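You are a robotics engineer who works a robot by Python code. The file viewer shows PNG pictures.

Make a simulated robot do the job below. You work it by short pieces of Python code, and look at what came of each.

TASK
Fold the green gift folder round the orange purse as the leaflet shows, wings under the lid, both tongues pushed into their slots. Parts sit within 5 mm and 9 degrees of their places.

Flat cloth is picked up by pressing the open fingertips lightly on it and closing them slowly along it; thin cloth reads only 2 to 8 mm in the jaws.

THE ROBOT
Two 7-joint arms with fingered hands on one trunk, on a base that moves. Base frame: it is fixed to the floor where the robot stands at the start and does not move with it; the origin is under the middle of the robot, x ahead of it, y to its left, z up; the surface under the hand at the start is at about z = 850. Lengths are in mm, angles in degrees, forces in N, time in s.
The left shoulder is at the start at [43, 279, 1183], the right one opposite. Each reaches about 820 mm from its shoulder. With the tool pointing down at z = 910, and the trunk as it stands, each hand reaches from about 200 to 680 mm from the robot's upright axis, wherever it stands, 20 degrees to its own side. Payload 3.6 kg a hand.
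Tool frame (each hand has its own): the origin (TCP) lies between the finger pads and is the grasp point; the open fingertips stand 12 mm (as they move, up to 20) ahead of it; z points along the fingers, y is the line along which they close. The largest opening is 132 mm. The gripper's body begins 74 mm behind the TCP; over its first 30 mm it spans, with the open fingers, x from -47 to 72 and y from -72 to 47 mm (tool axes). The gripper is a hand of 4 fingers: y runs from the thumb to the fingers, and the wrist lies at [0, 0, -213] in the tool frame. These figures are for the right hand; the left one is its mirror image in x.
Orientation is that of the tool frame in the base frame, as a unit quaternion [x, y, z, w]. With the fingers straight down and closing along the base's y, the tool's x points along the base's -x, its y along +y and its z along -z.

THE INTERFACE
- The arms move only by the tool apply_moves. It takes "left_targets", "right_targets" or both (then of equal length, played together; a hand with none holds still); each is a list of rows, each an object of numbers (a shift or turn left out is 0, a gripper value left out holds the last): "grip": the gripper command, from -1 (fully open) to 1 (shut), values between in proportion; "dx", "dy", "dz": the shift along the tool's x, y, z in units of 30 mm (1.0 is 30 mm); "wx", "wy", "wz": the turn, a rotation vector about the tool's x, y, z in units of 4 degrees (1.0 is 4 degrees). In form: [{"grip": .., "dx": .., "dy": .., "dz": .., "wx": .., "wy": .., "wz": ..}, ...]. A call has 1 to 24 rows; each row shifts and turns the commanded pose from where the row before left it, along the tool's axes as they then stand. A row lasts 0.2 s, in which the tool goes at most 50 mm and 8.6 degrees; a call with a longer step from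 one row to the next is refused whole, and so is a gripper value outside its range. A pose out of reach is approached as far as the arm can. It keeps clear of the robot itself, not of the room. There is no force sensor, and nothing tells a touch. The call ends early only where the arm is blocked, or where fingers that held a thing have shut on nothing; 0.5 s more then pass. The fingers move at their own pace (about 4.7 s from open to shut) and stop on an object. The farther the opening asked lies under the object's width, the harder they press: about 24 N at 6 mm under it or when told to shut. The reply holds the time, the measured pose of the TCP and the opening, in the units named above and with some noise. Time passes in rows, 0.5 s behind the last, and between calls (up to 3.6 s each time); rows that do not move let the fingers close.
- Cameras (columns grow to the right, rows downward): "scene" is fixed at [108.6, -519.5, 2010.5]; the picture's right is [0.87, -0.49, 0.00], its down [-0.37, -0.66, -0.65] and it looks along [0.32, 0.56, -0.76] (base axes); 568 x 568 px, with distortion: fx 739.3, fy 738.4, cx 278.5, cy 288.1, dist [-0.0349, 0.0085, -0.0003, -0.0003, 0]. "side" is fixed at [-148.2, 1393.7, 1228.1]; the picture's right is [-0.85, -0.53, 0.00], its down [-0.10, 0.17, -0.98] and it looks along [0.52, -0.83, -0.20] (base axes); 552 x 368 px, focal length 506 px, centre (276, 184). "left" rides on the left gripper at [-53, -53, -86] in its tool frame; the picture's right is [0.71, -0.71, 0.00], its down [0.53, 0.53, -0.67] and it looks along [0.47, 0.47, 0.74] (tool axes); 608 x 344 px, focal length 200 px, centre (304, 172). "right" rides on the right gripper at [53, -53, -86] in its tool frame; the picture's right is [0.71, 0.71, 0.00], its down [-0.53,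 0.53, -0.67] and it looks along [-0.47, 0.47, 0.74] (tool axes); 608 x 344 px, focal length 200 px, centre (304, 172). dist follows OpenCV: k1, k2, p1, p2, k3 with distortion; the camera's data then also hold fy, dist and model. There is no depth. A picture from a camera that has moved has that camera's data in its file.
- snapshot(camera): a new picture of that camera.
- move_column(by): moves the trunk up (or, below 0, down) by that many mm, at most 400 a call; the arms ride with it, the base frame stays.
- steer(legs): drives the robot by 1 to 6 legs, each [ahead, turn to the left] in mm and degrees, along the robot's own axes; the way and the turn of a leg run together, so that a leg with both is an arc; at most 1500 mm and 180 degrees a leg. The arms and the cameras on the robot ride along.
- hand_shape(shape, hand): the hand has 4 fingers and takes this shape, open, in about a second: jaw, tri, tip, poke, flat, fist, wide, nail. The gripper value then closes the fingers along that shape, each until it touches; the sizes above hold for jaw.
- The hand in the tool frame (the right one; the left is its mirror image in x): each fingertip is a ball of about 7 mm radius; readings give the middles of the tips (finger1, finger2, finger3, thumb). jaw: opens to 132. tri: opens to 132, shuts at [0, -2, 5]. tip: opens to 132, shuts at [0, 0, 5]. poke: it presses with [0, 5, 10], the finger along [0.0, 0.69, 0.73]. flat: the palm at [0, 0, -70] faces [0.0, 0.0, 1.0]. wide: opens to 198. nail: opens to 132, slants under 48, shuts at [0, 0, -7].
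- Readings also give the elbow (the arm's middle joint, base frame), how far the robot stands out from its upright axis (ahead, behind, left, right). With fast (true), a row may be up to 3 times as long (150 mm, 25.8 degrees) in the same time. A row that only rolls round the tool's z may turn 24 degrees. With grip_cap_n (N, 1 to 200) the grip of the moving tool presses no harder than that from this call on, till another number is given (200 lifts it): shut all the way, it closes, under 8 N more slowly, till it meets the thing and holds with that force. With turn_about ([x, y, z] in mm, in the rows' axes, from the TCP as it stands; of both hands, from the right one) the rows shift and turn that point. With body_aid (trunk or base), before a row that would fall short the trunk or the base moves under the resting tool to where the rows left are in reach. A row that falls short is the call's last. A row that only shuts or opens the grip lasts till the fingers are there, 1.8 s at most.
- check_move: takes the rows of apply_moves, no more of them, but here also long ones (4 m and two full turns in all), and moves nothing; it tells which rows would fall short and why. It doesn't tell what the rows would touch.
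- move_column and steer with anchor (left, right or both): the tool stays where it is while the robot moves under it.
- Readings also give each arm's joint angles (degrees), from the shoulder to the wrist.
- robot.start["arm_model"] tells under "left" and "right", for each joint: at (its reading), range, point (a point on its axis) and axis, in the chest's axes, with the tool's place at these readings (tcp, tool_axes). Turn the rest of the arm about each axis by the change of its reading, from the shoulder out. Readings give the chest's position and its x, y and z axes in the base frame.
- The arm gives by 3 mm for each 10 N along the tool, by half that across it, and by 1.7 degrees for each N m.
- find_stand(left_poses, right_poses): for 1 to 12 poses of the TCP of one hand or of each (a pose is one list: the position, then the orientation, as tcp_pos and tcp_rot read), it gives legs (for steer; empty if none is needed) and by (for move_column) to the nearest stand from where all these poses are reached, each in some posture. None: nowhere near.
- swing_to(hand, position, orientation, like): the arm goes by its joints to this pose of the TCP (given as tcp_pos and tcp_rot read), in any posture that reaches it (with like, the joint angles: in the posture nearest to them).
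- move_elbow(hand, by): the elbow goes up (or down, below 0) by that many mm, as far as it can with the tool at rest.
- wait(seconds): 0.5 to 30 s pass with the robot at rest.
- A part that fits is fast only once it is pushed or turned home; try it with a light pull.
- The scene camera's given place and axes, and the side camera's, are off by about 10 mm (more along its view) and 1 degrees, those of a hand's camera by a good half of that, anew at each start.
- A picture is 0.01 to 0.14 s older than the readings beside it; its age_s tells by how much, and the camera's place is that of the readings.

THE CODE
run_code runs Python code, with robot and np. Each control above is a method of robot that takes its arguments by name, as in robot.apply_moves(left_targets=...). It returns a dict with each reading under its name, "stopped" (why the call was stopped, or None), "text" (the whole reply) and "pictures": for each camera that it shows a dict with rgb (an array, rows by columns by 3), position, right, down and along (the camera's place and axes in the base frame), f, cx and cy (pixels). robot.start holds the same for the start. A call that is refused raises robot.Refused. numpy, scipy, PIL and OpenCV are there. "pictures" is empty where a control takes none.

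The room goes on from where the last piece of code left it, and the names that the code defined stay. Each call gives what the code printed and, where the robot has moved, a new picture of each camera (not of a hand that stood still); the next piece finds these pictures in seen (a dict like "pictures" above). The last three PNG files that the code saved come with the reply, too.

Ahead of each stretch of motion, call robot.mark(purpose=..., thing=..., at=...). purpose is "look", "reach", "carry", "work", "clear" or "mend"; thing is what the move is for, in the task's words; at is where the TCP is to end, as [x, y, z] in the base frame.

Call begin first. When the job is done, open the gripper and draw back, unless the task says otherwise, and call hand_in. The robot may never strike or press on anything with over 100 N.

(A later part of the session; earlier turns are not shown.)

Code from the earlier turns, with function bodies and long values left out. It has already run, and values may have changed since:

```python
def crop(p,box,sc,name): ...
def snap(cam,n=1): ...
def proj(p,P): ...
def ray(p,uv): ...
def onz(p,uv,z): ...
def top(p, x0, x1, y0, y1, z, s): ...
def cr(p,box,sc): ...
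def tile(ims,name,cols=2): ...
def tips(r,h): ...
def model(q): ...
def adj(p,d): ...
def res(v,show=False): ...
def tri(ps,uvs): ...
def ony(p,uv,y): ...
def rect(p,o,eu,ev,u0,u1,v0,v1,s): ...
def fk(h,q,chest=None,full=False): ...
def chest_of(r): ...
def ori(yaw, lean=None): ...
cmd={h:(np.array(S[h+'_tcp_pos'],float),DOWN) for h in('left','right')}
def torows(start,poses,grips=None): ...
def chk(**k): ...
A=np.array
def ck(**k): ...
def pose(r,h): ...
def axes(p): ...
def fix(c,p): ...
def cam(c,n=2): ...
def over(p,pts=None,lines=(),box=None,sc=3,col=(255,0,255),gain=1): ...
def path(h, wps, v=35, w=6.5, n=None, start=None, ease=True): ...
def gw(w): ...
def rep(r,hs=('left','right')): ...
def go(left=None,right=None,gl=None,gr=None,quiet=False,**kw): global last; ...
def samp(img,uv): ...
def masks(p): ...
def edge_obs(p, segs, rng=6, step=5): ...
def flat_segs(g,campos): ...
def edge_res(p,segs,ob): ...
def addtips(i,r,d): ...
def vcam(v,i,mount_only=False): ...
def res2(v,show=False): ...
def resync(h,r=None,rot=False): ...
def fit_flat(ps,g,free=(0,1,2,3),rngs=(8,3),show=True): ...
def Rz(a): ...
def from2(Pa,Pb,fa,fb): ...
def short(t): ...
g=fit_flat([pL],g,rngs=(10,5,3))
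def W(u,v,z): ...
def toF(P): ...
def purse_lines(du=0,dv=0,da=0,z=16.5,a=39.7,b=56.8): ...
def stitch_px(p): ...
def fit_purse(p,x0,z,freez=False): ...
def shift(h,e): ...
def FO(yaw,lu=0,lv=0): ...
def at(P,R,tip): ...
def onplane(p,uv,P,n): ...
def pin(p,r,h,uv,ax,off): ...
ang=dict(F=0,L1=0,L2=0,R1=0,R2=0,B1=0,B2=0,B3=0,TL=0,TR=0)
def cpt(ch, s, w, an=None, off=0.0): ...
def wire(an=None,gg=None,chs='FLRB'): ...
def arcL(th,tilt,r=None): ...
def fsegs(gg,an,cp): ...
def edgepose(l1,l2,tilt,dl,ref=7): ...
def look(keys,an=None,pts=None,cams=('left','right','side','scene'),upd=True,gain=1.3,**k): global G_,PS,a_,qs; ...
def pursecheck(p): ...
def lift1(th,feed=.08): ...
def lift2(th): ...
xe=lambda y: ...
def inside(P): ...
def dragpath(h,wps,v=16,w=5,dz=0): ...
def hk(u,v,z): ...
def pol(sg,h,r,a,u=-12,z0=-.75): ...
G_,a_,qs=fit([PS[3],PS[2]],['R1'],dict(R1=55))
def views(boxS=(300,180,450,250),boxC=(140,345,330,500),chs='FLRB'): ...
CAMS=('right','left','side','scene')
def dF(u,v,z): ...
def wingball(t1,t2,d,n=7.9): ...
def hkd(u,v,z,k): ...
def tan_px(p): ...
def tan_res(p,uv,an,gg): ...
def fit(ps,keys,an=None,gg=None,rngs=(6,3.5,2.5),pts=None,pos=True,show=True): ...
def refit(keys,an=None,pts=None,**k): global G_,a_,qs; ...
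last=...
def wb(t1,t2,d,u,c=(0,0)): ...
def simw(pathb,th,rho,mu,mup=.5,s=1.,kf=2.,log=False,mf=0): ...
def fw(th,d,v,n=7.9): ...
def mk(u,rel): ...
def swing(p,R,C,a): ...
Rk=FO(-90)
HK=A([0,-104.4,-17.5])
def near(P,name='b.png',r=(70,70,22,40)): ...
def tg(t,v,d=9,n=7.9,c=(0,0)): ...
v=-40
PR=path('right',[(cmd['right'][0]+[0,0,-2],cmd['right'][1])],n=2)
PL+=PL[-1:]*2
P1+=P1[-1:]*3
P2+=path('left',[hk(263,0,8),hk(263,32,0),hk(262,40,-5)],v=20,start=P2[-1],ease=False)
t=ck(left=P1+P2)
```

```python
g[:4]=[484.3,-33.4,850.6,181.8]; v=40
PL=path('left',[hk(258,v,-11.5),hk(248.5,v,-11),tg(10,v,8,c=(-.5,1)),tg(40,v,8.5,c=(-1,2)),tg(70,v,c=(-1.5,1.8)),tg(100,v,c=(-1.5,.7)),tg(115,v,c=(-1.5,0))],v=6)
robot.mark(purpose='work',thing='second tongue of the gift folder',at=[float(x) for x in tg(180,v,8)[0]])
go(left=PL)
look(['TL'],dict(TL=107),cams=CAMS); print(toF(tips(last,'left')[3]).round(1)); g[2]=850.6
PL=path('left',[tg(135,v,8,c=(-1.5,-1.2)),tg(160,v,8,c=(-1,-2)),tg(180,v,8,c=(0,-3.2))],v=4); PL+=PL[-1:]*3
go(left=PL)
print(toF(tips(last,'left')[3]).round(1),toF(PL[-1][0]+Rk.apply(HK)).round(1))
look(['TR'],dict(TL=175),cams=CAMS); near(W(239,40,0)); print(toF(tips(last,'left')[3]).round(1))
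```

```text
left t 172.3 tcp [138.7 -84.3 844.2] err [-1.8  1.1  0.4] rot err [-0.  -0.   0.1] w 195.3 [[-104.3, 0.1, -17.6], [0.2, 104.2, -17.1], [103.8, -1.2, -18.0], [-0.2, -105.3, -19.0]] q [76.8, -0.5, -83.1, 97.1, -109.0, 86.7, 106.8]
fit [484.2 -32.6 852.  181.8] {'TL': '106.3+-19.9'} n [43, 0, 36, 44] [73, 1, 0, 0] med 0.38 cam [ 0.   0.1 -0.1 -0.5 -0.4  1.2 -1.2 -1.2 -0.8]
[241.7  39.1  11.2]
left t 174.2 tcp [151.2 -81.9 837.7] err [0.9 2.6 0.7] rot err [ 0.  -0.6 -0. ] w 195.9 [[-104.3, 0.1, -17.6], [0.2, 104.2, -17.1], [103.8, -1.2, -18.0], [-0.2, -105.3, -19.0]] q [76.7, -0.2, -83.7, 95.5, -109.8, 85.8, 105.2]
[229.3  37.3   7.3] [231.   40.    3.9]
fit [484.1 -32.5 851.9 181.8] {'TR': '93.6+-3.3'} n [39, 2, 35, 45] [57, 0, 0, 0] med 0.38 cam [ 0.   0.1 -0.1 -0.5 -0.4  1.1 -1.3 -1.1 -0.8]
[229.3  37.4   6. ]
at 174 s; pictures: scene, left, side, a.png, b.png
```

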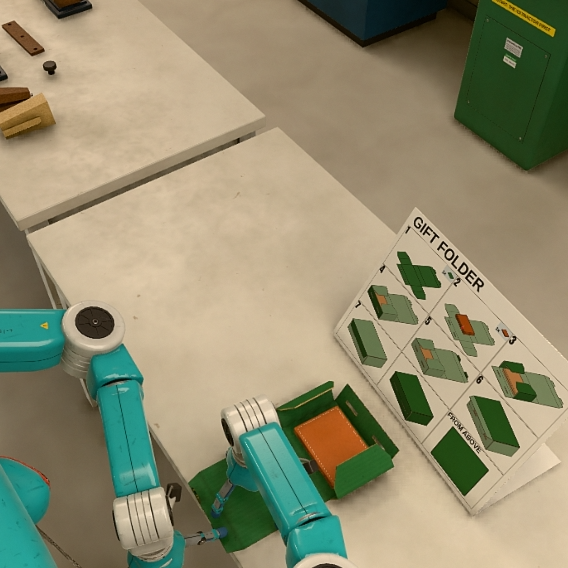

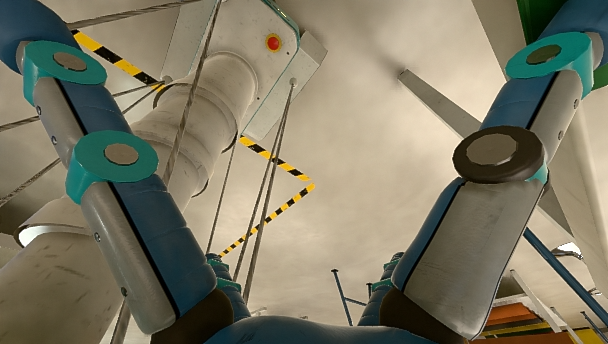

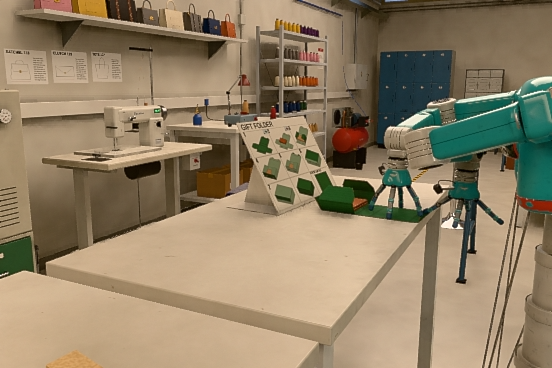

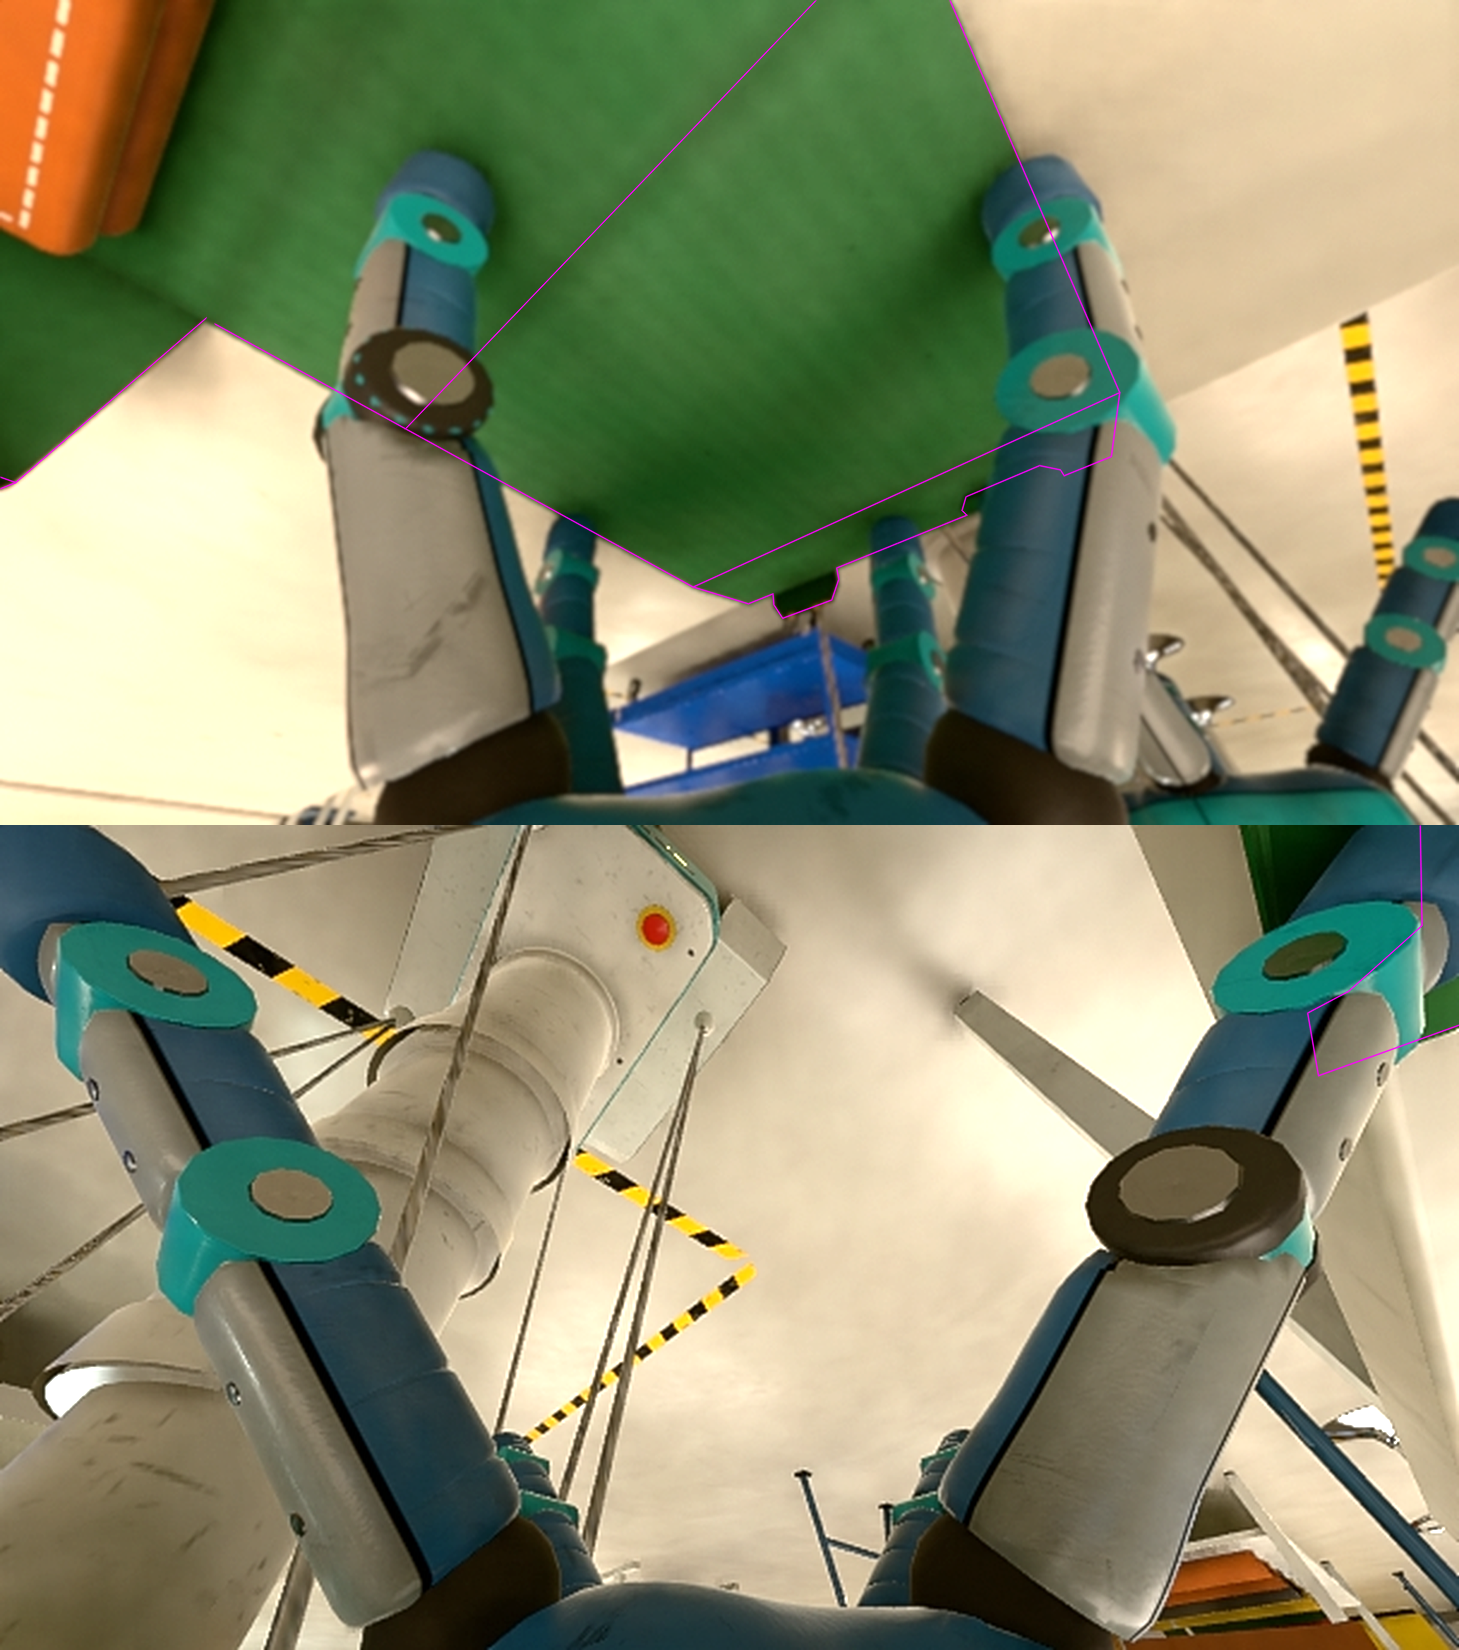

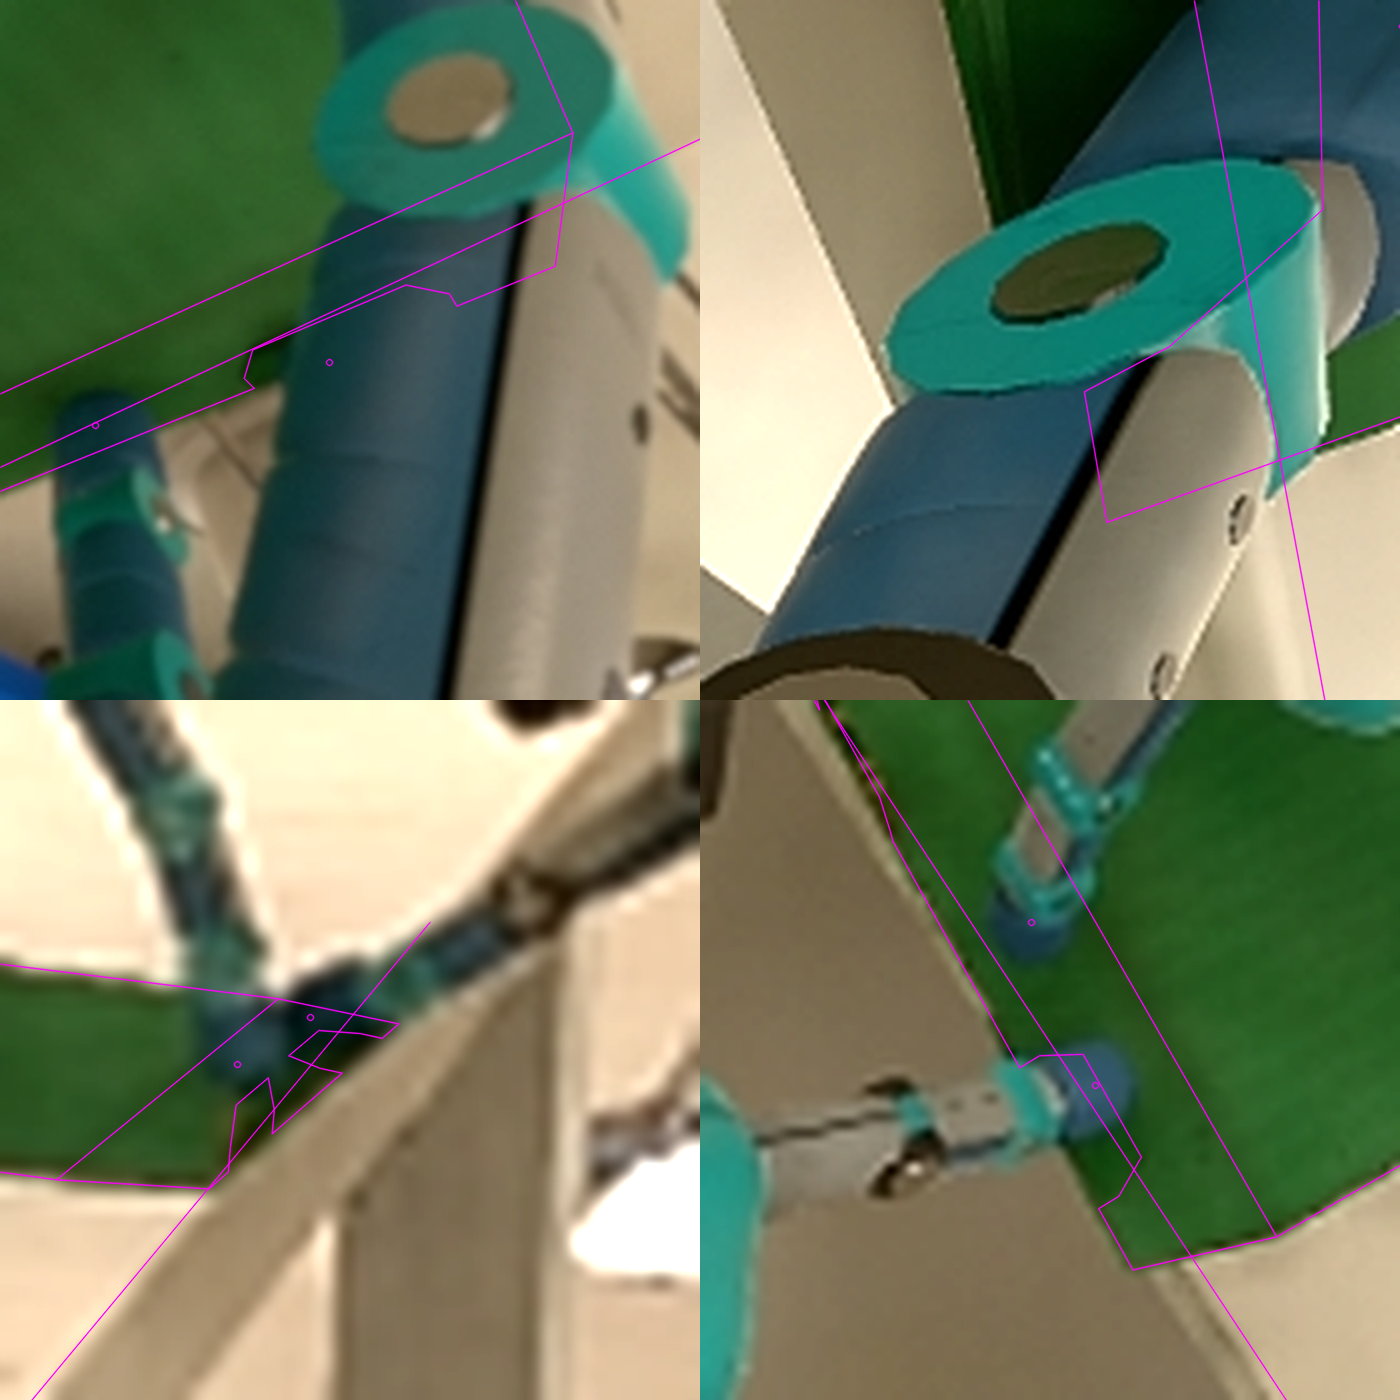

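```python
g[:4]=[484.2,-33,850.6,181.8]; v=40
P2=path('left',[hk(234,v,12),hk(243,v,16),hk(256,v-4,14)],v=8,ease=False)
P2+=path('left',[hk(263,20,6),hk(263,0,-4)],v=14,start=P2[-1],ease=False)
p0,R0=cmd['right']; e=A([-2,-1.2,0]); Rd=FO(-46)
PR=[cmd['right']]*2+path('right',[(p0+[1,0,11],FO(-85)),(W(141,0,20)+e,FO(-66)),(W(130,0,15)+e,Rd),(W(130,0,7.8)+e,Rd)],v=8,w=7.5,ease=False)
PR+=path('right',[(W(142,0,7.8)+e,Rd)],n=3,start=PR[-1])
t=ck(left=(P2+P2[-1:]*20)[:len(PR)],right=PR); assert t.startswith('every'),t
robot.mark(purpose='reach',thing='lip of the gift folder',at=[float(x) for x in P2[-1][0]])
go(left=P2,right=PR)
g[:3]=W(10,0,0)
look(['TR','TL'],dict(TL=95),cams=CAMS,rngs=(12,6,3.5,2.5)); print(toF(tips(last,'left')[3]).round(1),toF(tips(last,'right')).round(1),inside(W(239,0,0))); near(W(239,0,0),r=(90,70,25,50))
```

```text
left t 177.3 tcp [116.1 -44.5 829.2] err [-0.9  1.2  0.1] rot err [-0.  -0.   0.2] w 195.9 [[-104.3, 0.1, -17.6], [0.2, 104.2, -17.1], [103.8, -1.2, -18.0], [-0.5, -102.7, -16.6]] q [74.0, 5.3, -86.7, 107.4, -112.2, 86.1, 111.7]
right t 177.3 tcp [342.8 -37.8 863.1] err [2.5 0.9 4.7] rot err [ 0.2 -0.1  0.3] w 132.1 [[73.4, 0.1, 5.1], [-0.7, 73.1, 5.4], [-72.9, 0.2, 5.6], [0.0, -72.3, 4.7]] q [78.3, 31.7, -81.8, 91.0, 81.8, -78.3, -142.9]
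fit [475.7 -32.5 851.7 182.2] {'TR': '97.1+-11.6', 'TL': '98.0+-5.1'} n [49, 0, 33, 41] [35, 0, 0, 0] med 0.33 cam [-0.   0.  -0.   0.2 -0.1  1.2  0.4 -2.3 -0.7]
[257.1  -2.9  -5.9] [[ 82.2  53.2   6.2]
 [186.1  50.4   5.8]
 [183.7 -52.1   5.9]
 [ 80.9 -49.9   7. ]] -14.468773009179218
at 177 s; pictures: scene, right, left, side, a.png, b.png
```

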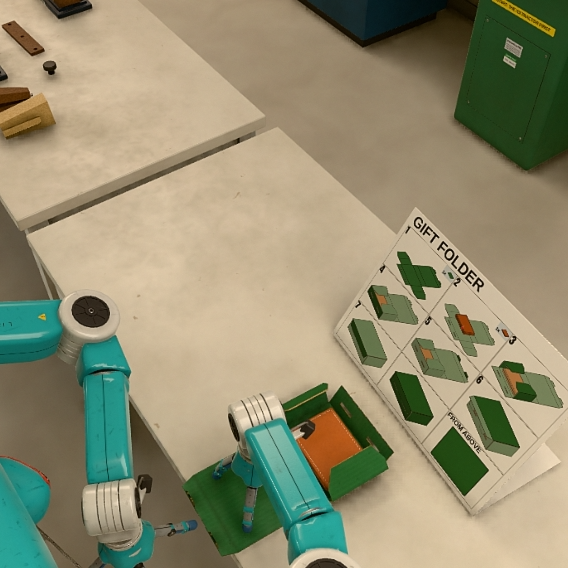

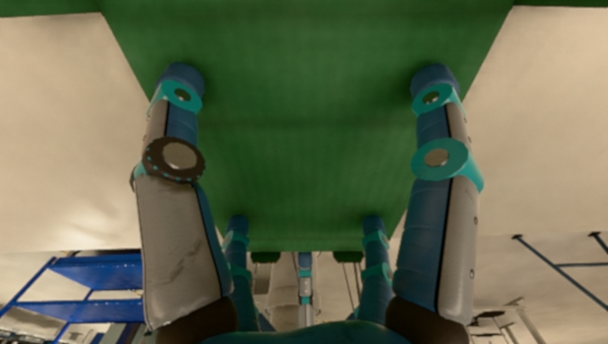

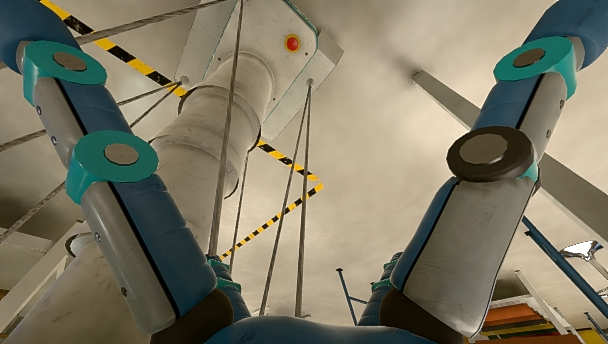

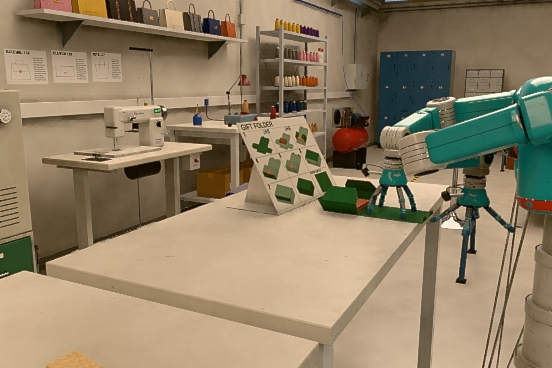

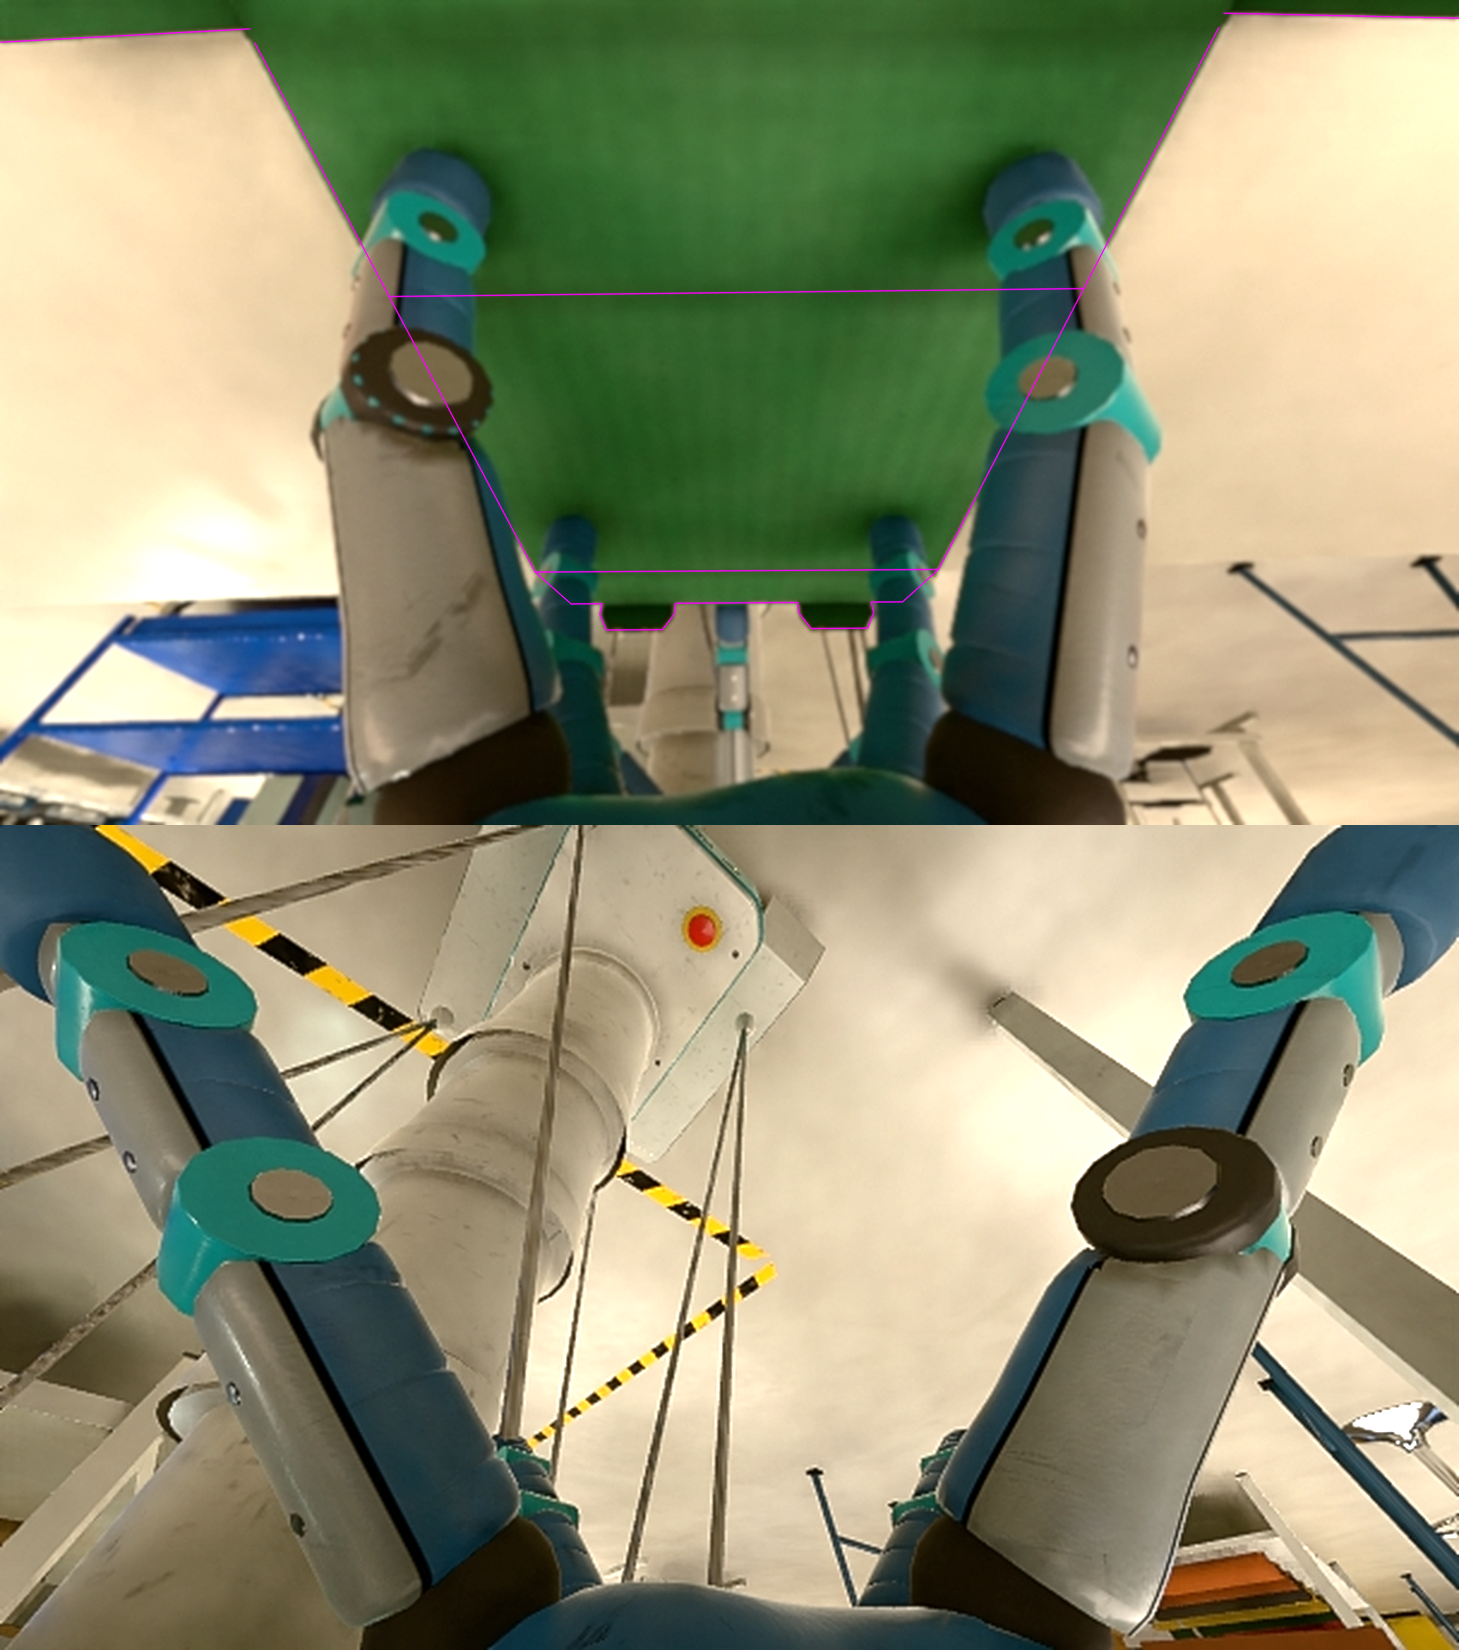

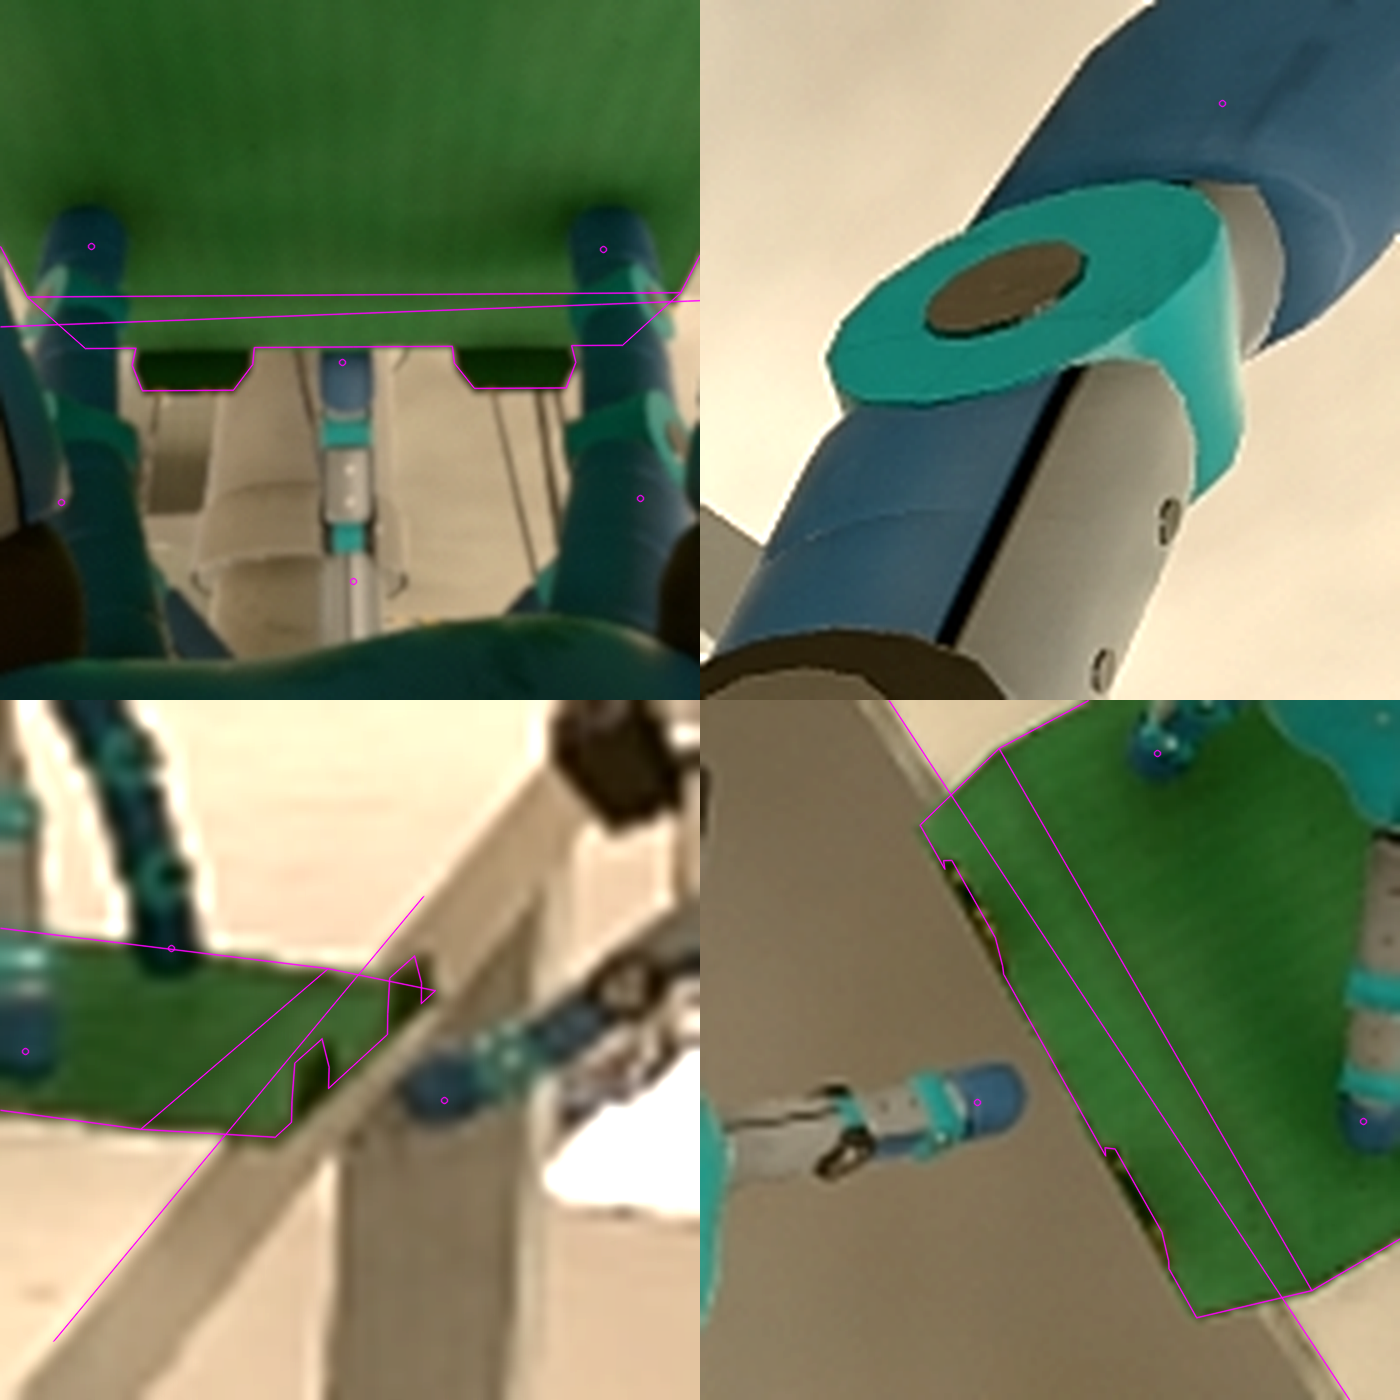

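```python
g[2]=850.8; ang.update(TL=96,TR=96); v=1
def lp(t,d=21,n=7.9,c=(0,0)):
    a=np.radians(t); return hk(213.9+d*np.cos(a)+n*np.sin(a)+c[0],v,-.75+d*np.sin(a)-n*np.cos(a)+c[1])
PL=path('left',[hk(247,v,-12),hk(237,v,-12),lp(5,21.5,c=(0,1.5)),lp(25,21,c=(-1,2.5)),lp(50,21,c=(-2,2.5)),lp(75,21,c=(-2.5,1.5)),lp(98,21,c=(-3,0))],v=7.5)
PR=path('right',[(cmd['right'][0]+[0,0,-3.2],cmd['right'][1])],n=2)
t=ck(left=PL); assert t.startswith('every'),t
robot.mark(purpose='work',thing='lip of the gift folder',at=[float(x) for x in PL[-1][0]])
go(left=PL,right=PR)
look(['B3'],dict(B3=92),cams=CAMS); print(toF(tips(last,'left')[3]).round(1),toF(PL[-1][0]+Rk.apply(HK)).round(1)); near(W(215,0,10),r=(90,70,25,50))
```

```text
left t 180.0 tcp [155.  -43.3 855. ] err [-0.8  2.8  0.6] rot err [-0.1  0.1 -0. ] w 195.8 [[-104.3, 0.1, -17.6], [0.2, 104.2, -17.1], [103.8, -1.2, -18.0], [-0.3, -105.1, -18.3]] q [77.0, 7.3, -82.2, 103.5, -107.5, 86.9, 105.3]
right t 180.0 tcp [343.3 -36.8 862.3] err [3.  1.9 7.1] rot err [ 0.1 -0.   0.3] w 130.5 [[72.3, 0.1, 5.0], [-0.3, 71.7, 4.7], [-72.9, 0.2, 5.6], [-0.1, -74.2, 4.4]] q [79.1, 31.8, -82.8, 90.7, 82.7, -77.4, -143.1]
fit [477.3 -33.8 852.5 181.6] {'B3': '106.5+-1.5'} n [29, 3, 31, 36] [51, 1, 0, 0] med 0.4 cam [ 1.6  1.3 -0.9 -0.3 -0.5  2.  -0.7 -1.9 -1. ]
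[217.3  -1.5  20.6] [217.4   1.6  19.4]
at 180 s; pictures: scene, left, side, a.png, b.png
```

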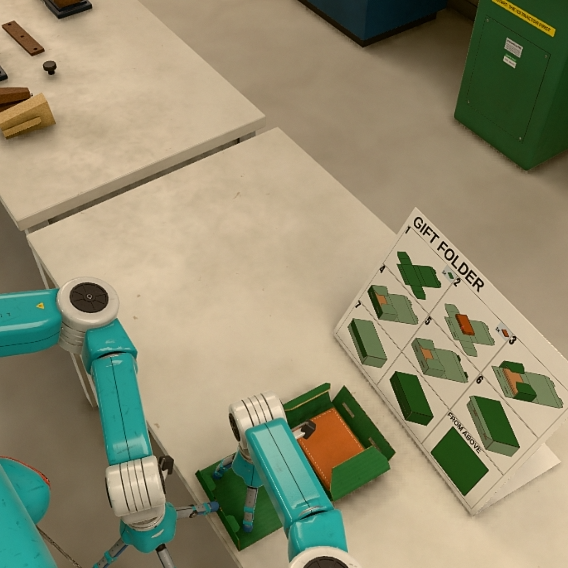

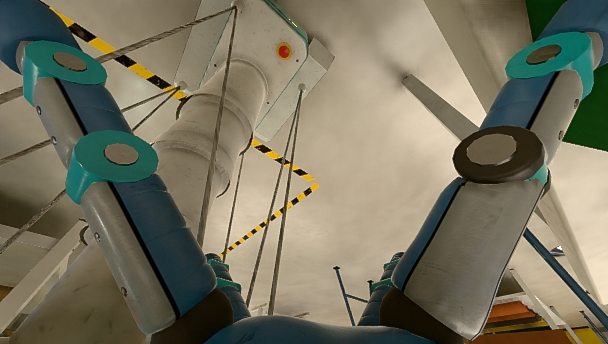

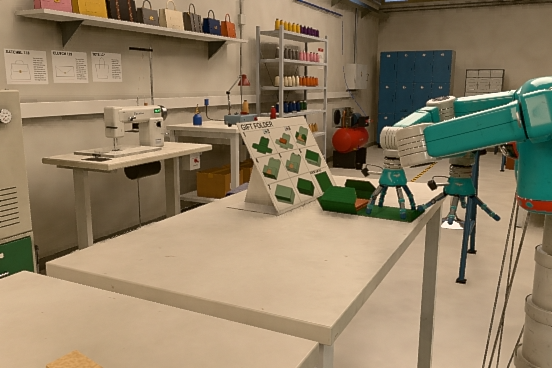

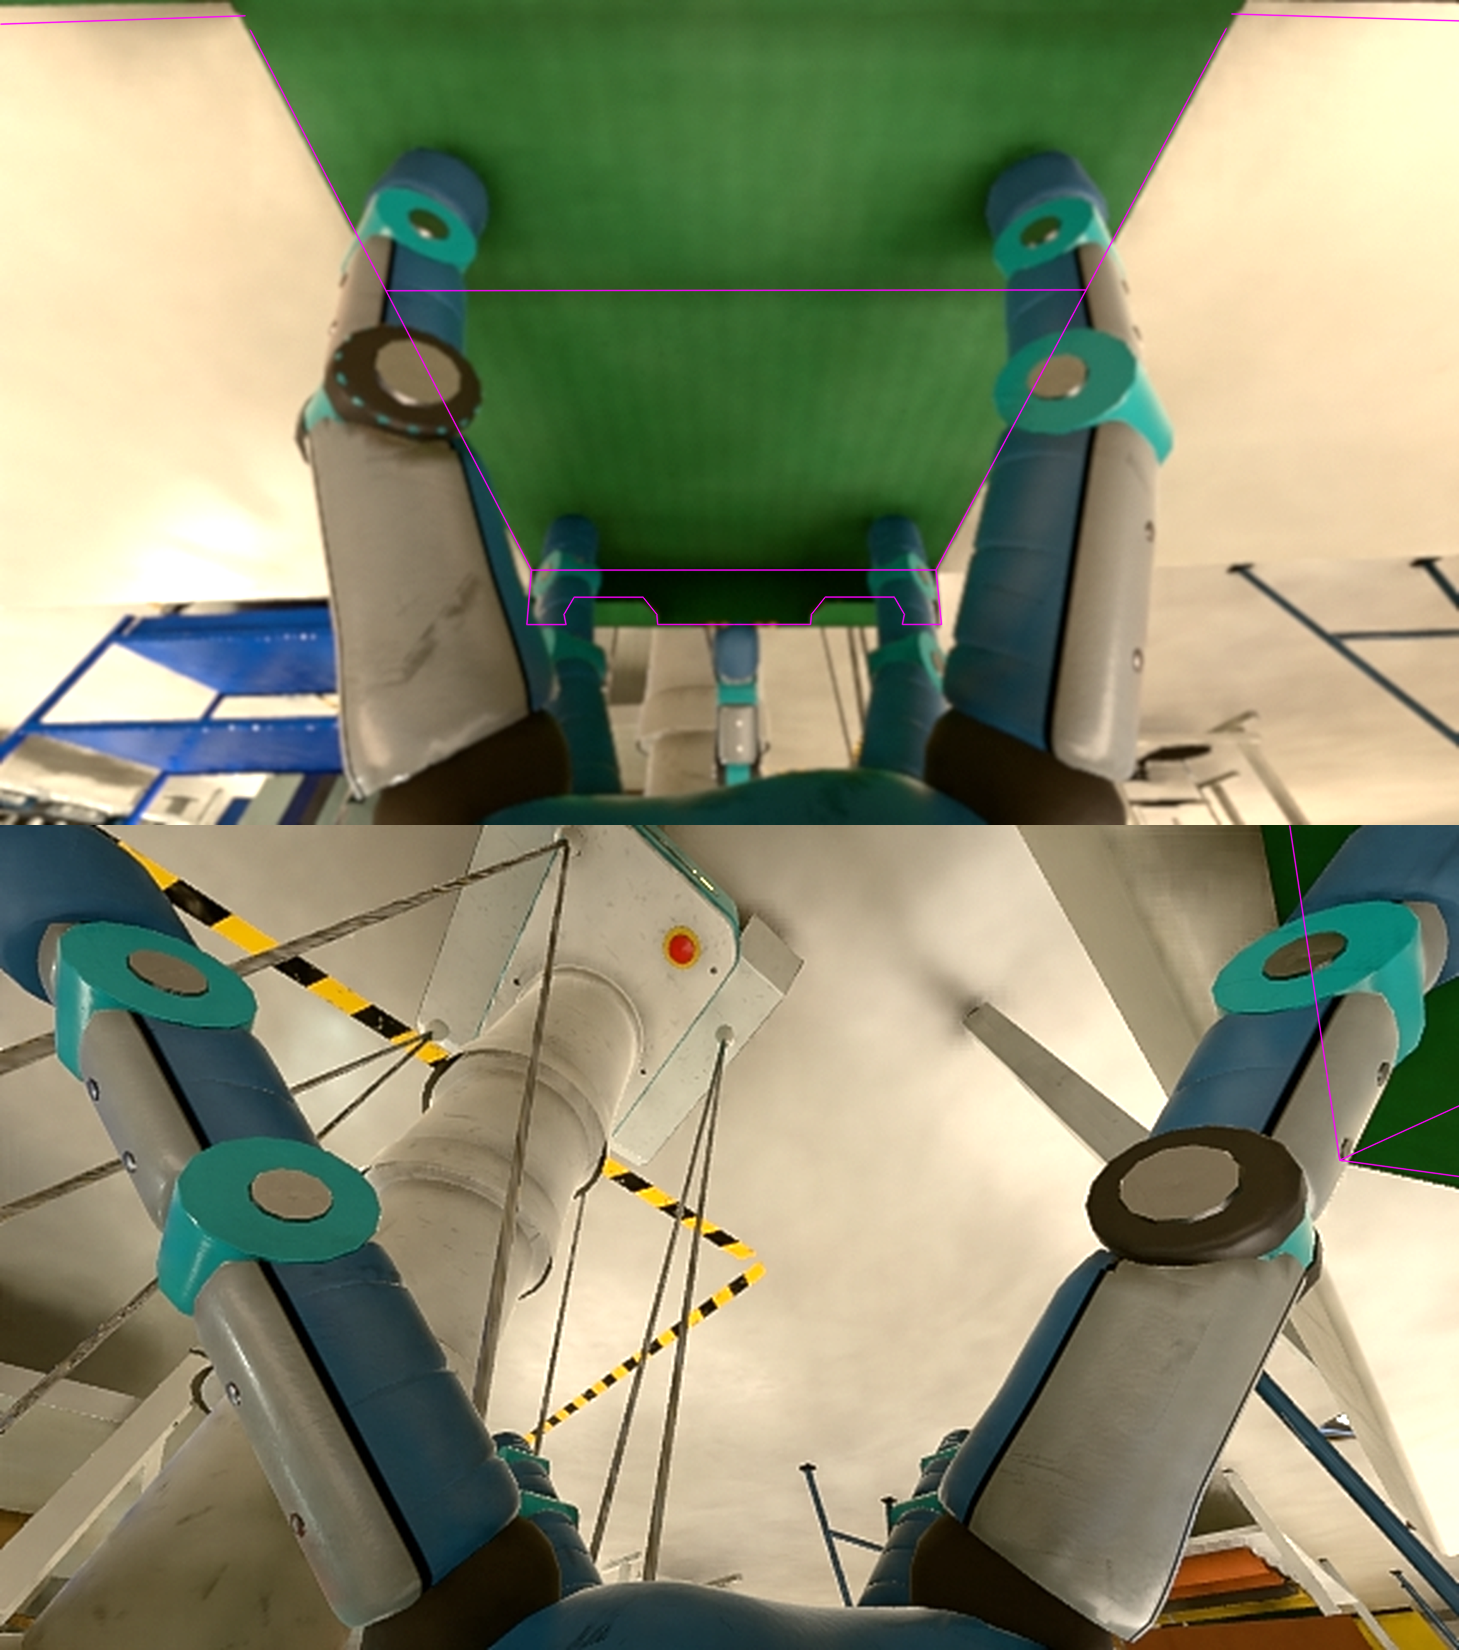

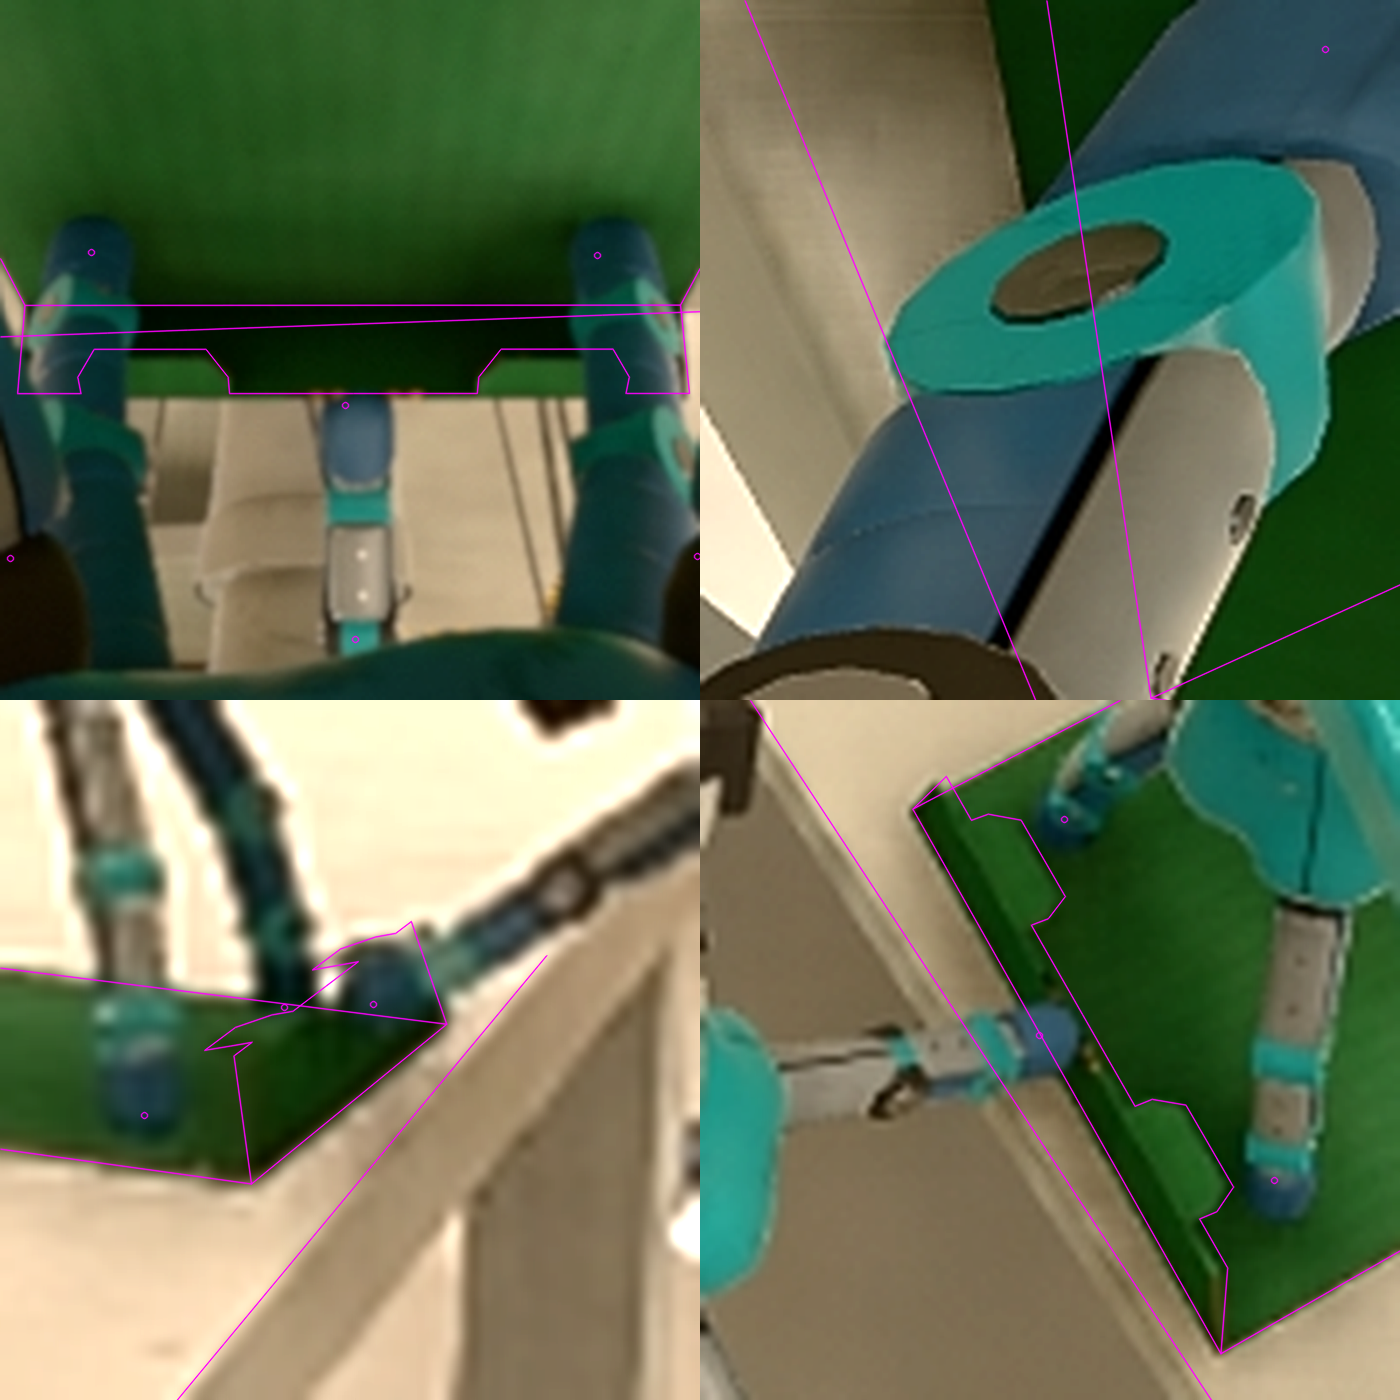

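```python
g[:4]=[478,-33,850.8,181.9]
p0,R0=cmd['left']
P1=path('left',[(p0+dF(-7,0,-1),R0)],n=3); P1+=P1[-1:]*2
go(left=P1); print(toF(tips(last,'left')[3]).round(1))
look(['B3'],dict(B3=116),cams=CAMS,upd=False)
P2=path('left',[lp(90),lp(62),hk(250,-8,30),hk(246,-40,58)],v=16)
robot.mark(purpose='clear',thing='lip of the gift folder',at=[float(x) for x in P2[-1][0]])
go(left=P2,right=path('right',[(cmd['right'][0]+[0,0,3],cmd['right'][1])],n=len(P2)))
look(['B3'],dict(B3=60),cams=CAMS); near(W(215,0,10),r=(90,70,25,50)); print(toF(tips(last,'right')).round(1)); pursecheck(qs[3])
```

```text
left t 181.1 tcp [161.2 -43.  853.1] err [-1.6  2.9 -0.3] rot err [ 0.1  0.1 -0.2] w 195.7 [[-104.3, 0.1, -17.6], [0.2, 104.2, -17.1], [103.8, -1.2, -18.0], [-0.3, -105.1, -18.3]] q [77.1, 7.6, -82.2, 102.7, -107.5, 86.6, 104.2]
[211.8  -1.5  20.5]
fit [478.3 -33.9 852.5 181.6] {'B3': '112.4+-1.7'} n [27, 5, 29, 36] [5, 1, 0, 0] med 0.24 cam [ 0.1  0.  -0.   0.  -0.4  1.9  0.2 -2.  -0.8]
left t 183.2 tcp [126.5  -2.9 891.8] err [-0.   2.7  0.5] rot err [-0.  -0.   0.2] w 193.2 [[-104.3, 0.1, -17.6], [0.2, 104.2, -17.1], [103.8, -1.2, -18.0], [0.2, -103.2, -16.7]] q [77.9, 14.4, -79.5, 117.9, -105.1, 90.7, 112.2]
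right t 183.2 tcp [342.6 -38.1 862.7] err [2.3 0.6 4.5] rot err [ 0.2 -0.2  0.3] w 131.7 [[70.4, -0.6, 6.3], [0.5, 72.0, 6.1], [-72.8, -0.7, 5.2], [0.0, -71.9, 4.8]] q [79.2, 31.9, -82.8, 91.0, 82.6, -77.5, -142.8]
fit [479.9 -33.2 851.  181.6] {'B3': '52.1+-1.3'} n [37, 10, 33, 39] [71, 8, 0, 0] med 0.39 cam [ 3.   1.5 -0.2  0.5  0.2  0.5  1.3 -2.  -0.4]
[[ 87.6  50.9   5.5]
 [188.4  51.9   5.3]
 [187.9 -51.3   6.5]
 [ 86.  -49.3   7.3]]
purse [482.18 -35.63 180.87] 64 0.41
purse offset [-2.2  2.5] -0.7
at 183 s; pictures: scene, left, side, a.png, b.png
```

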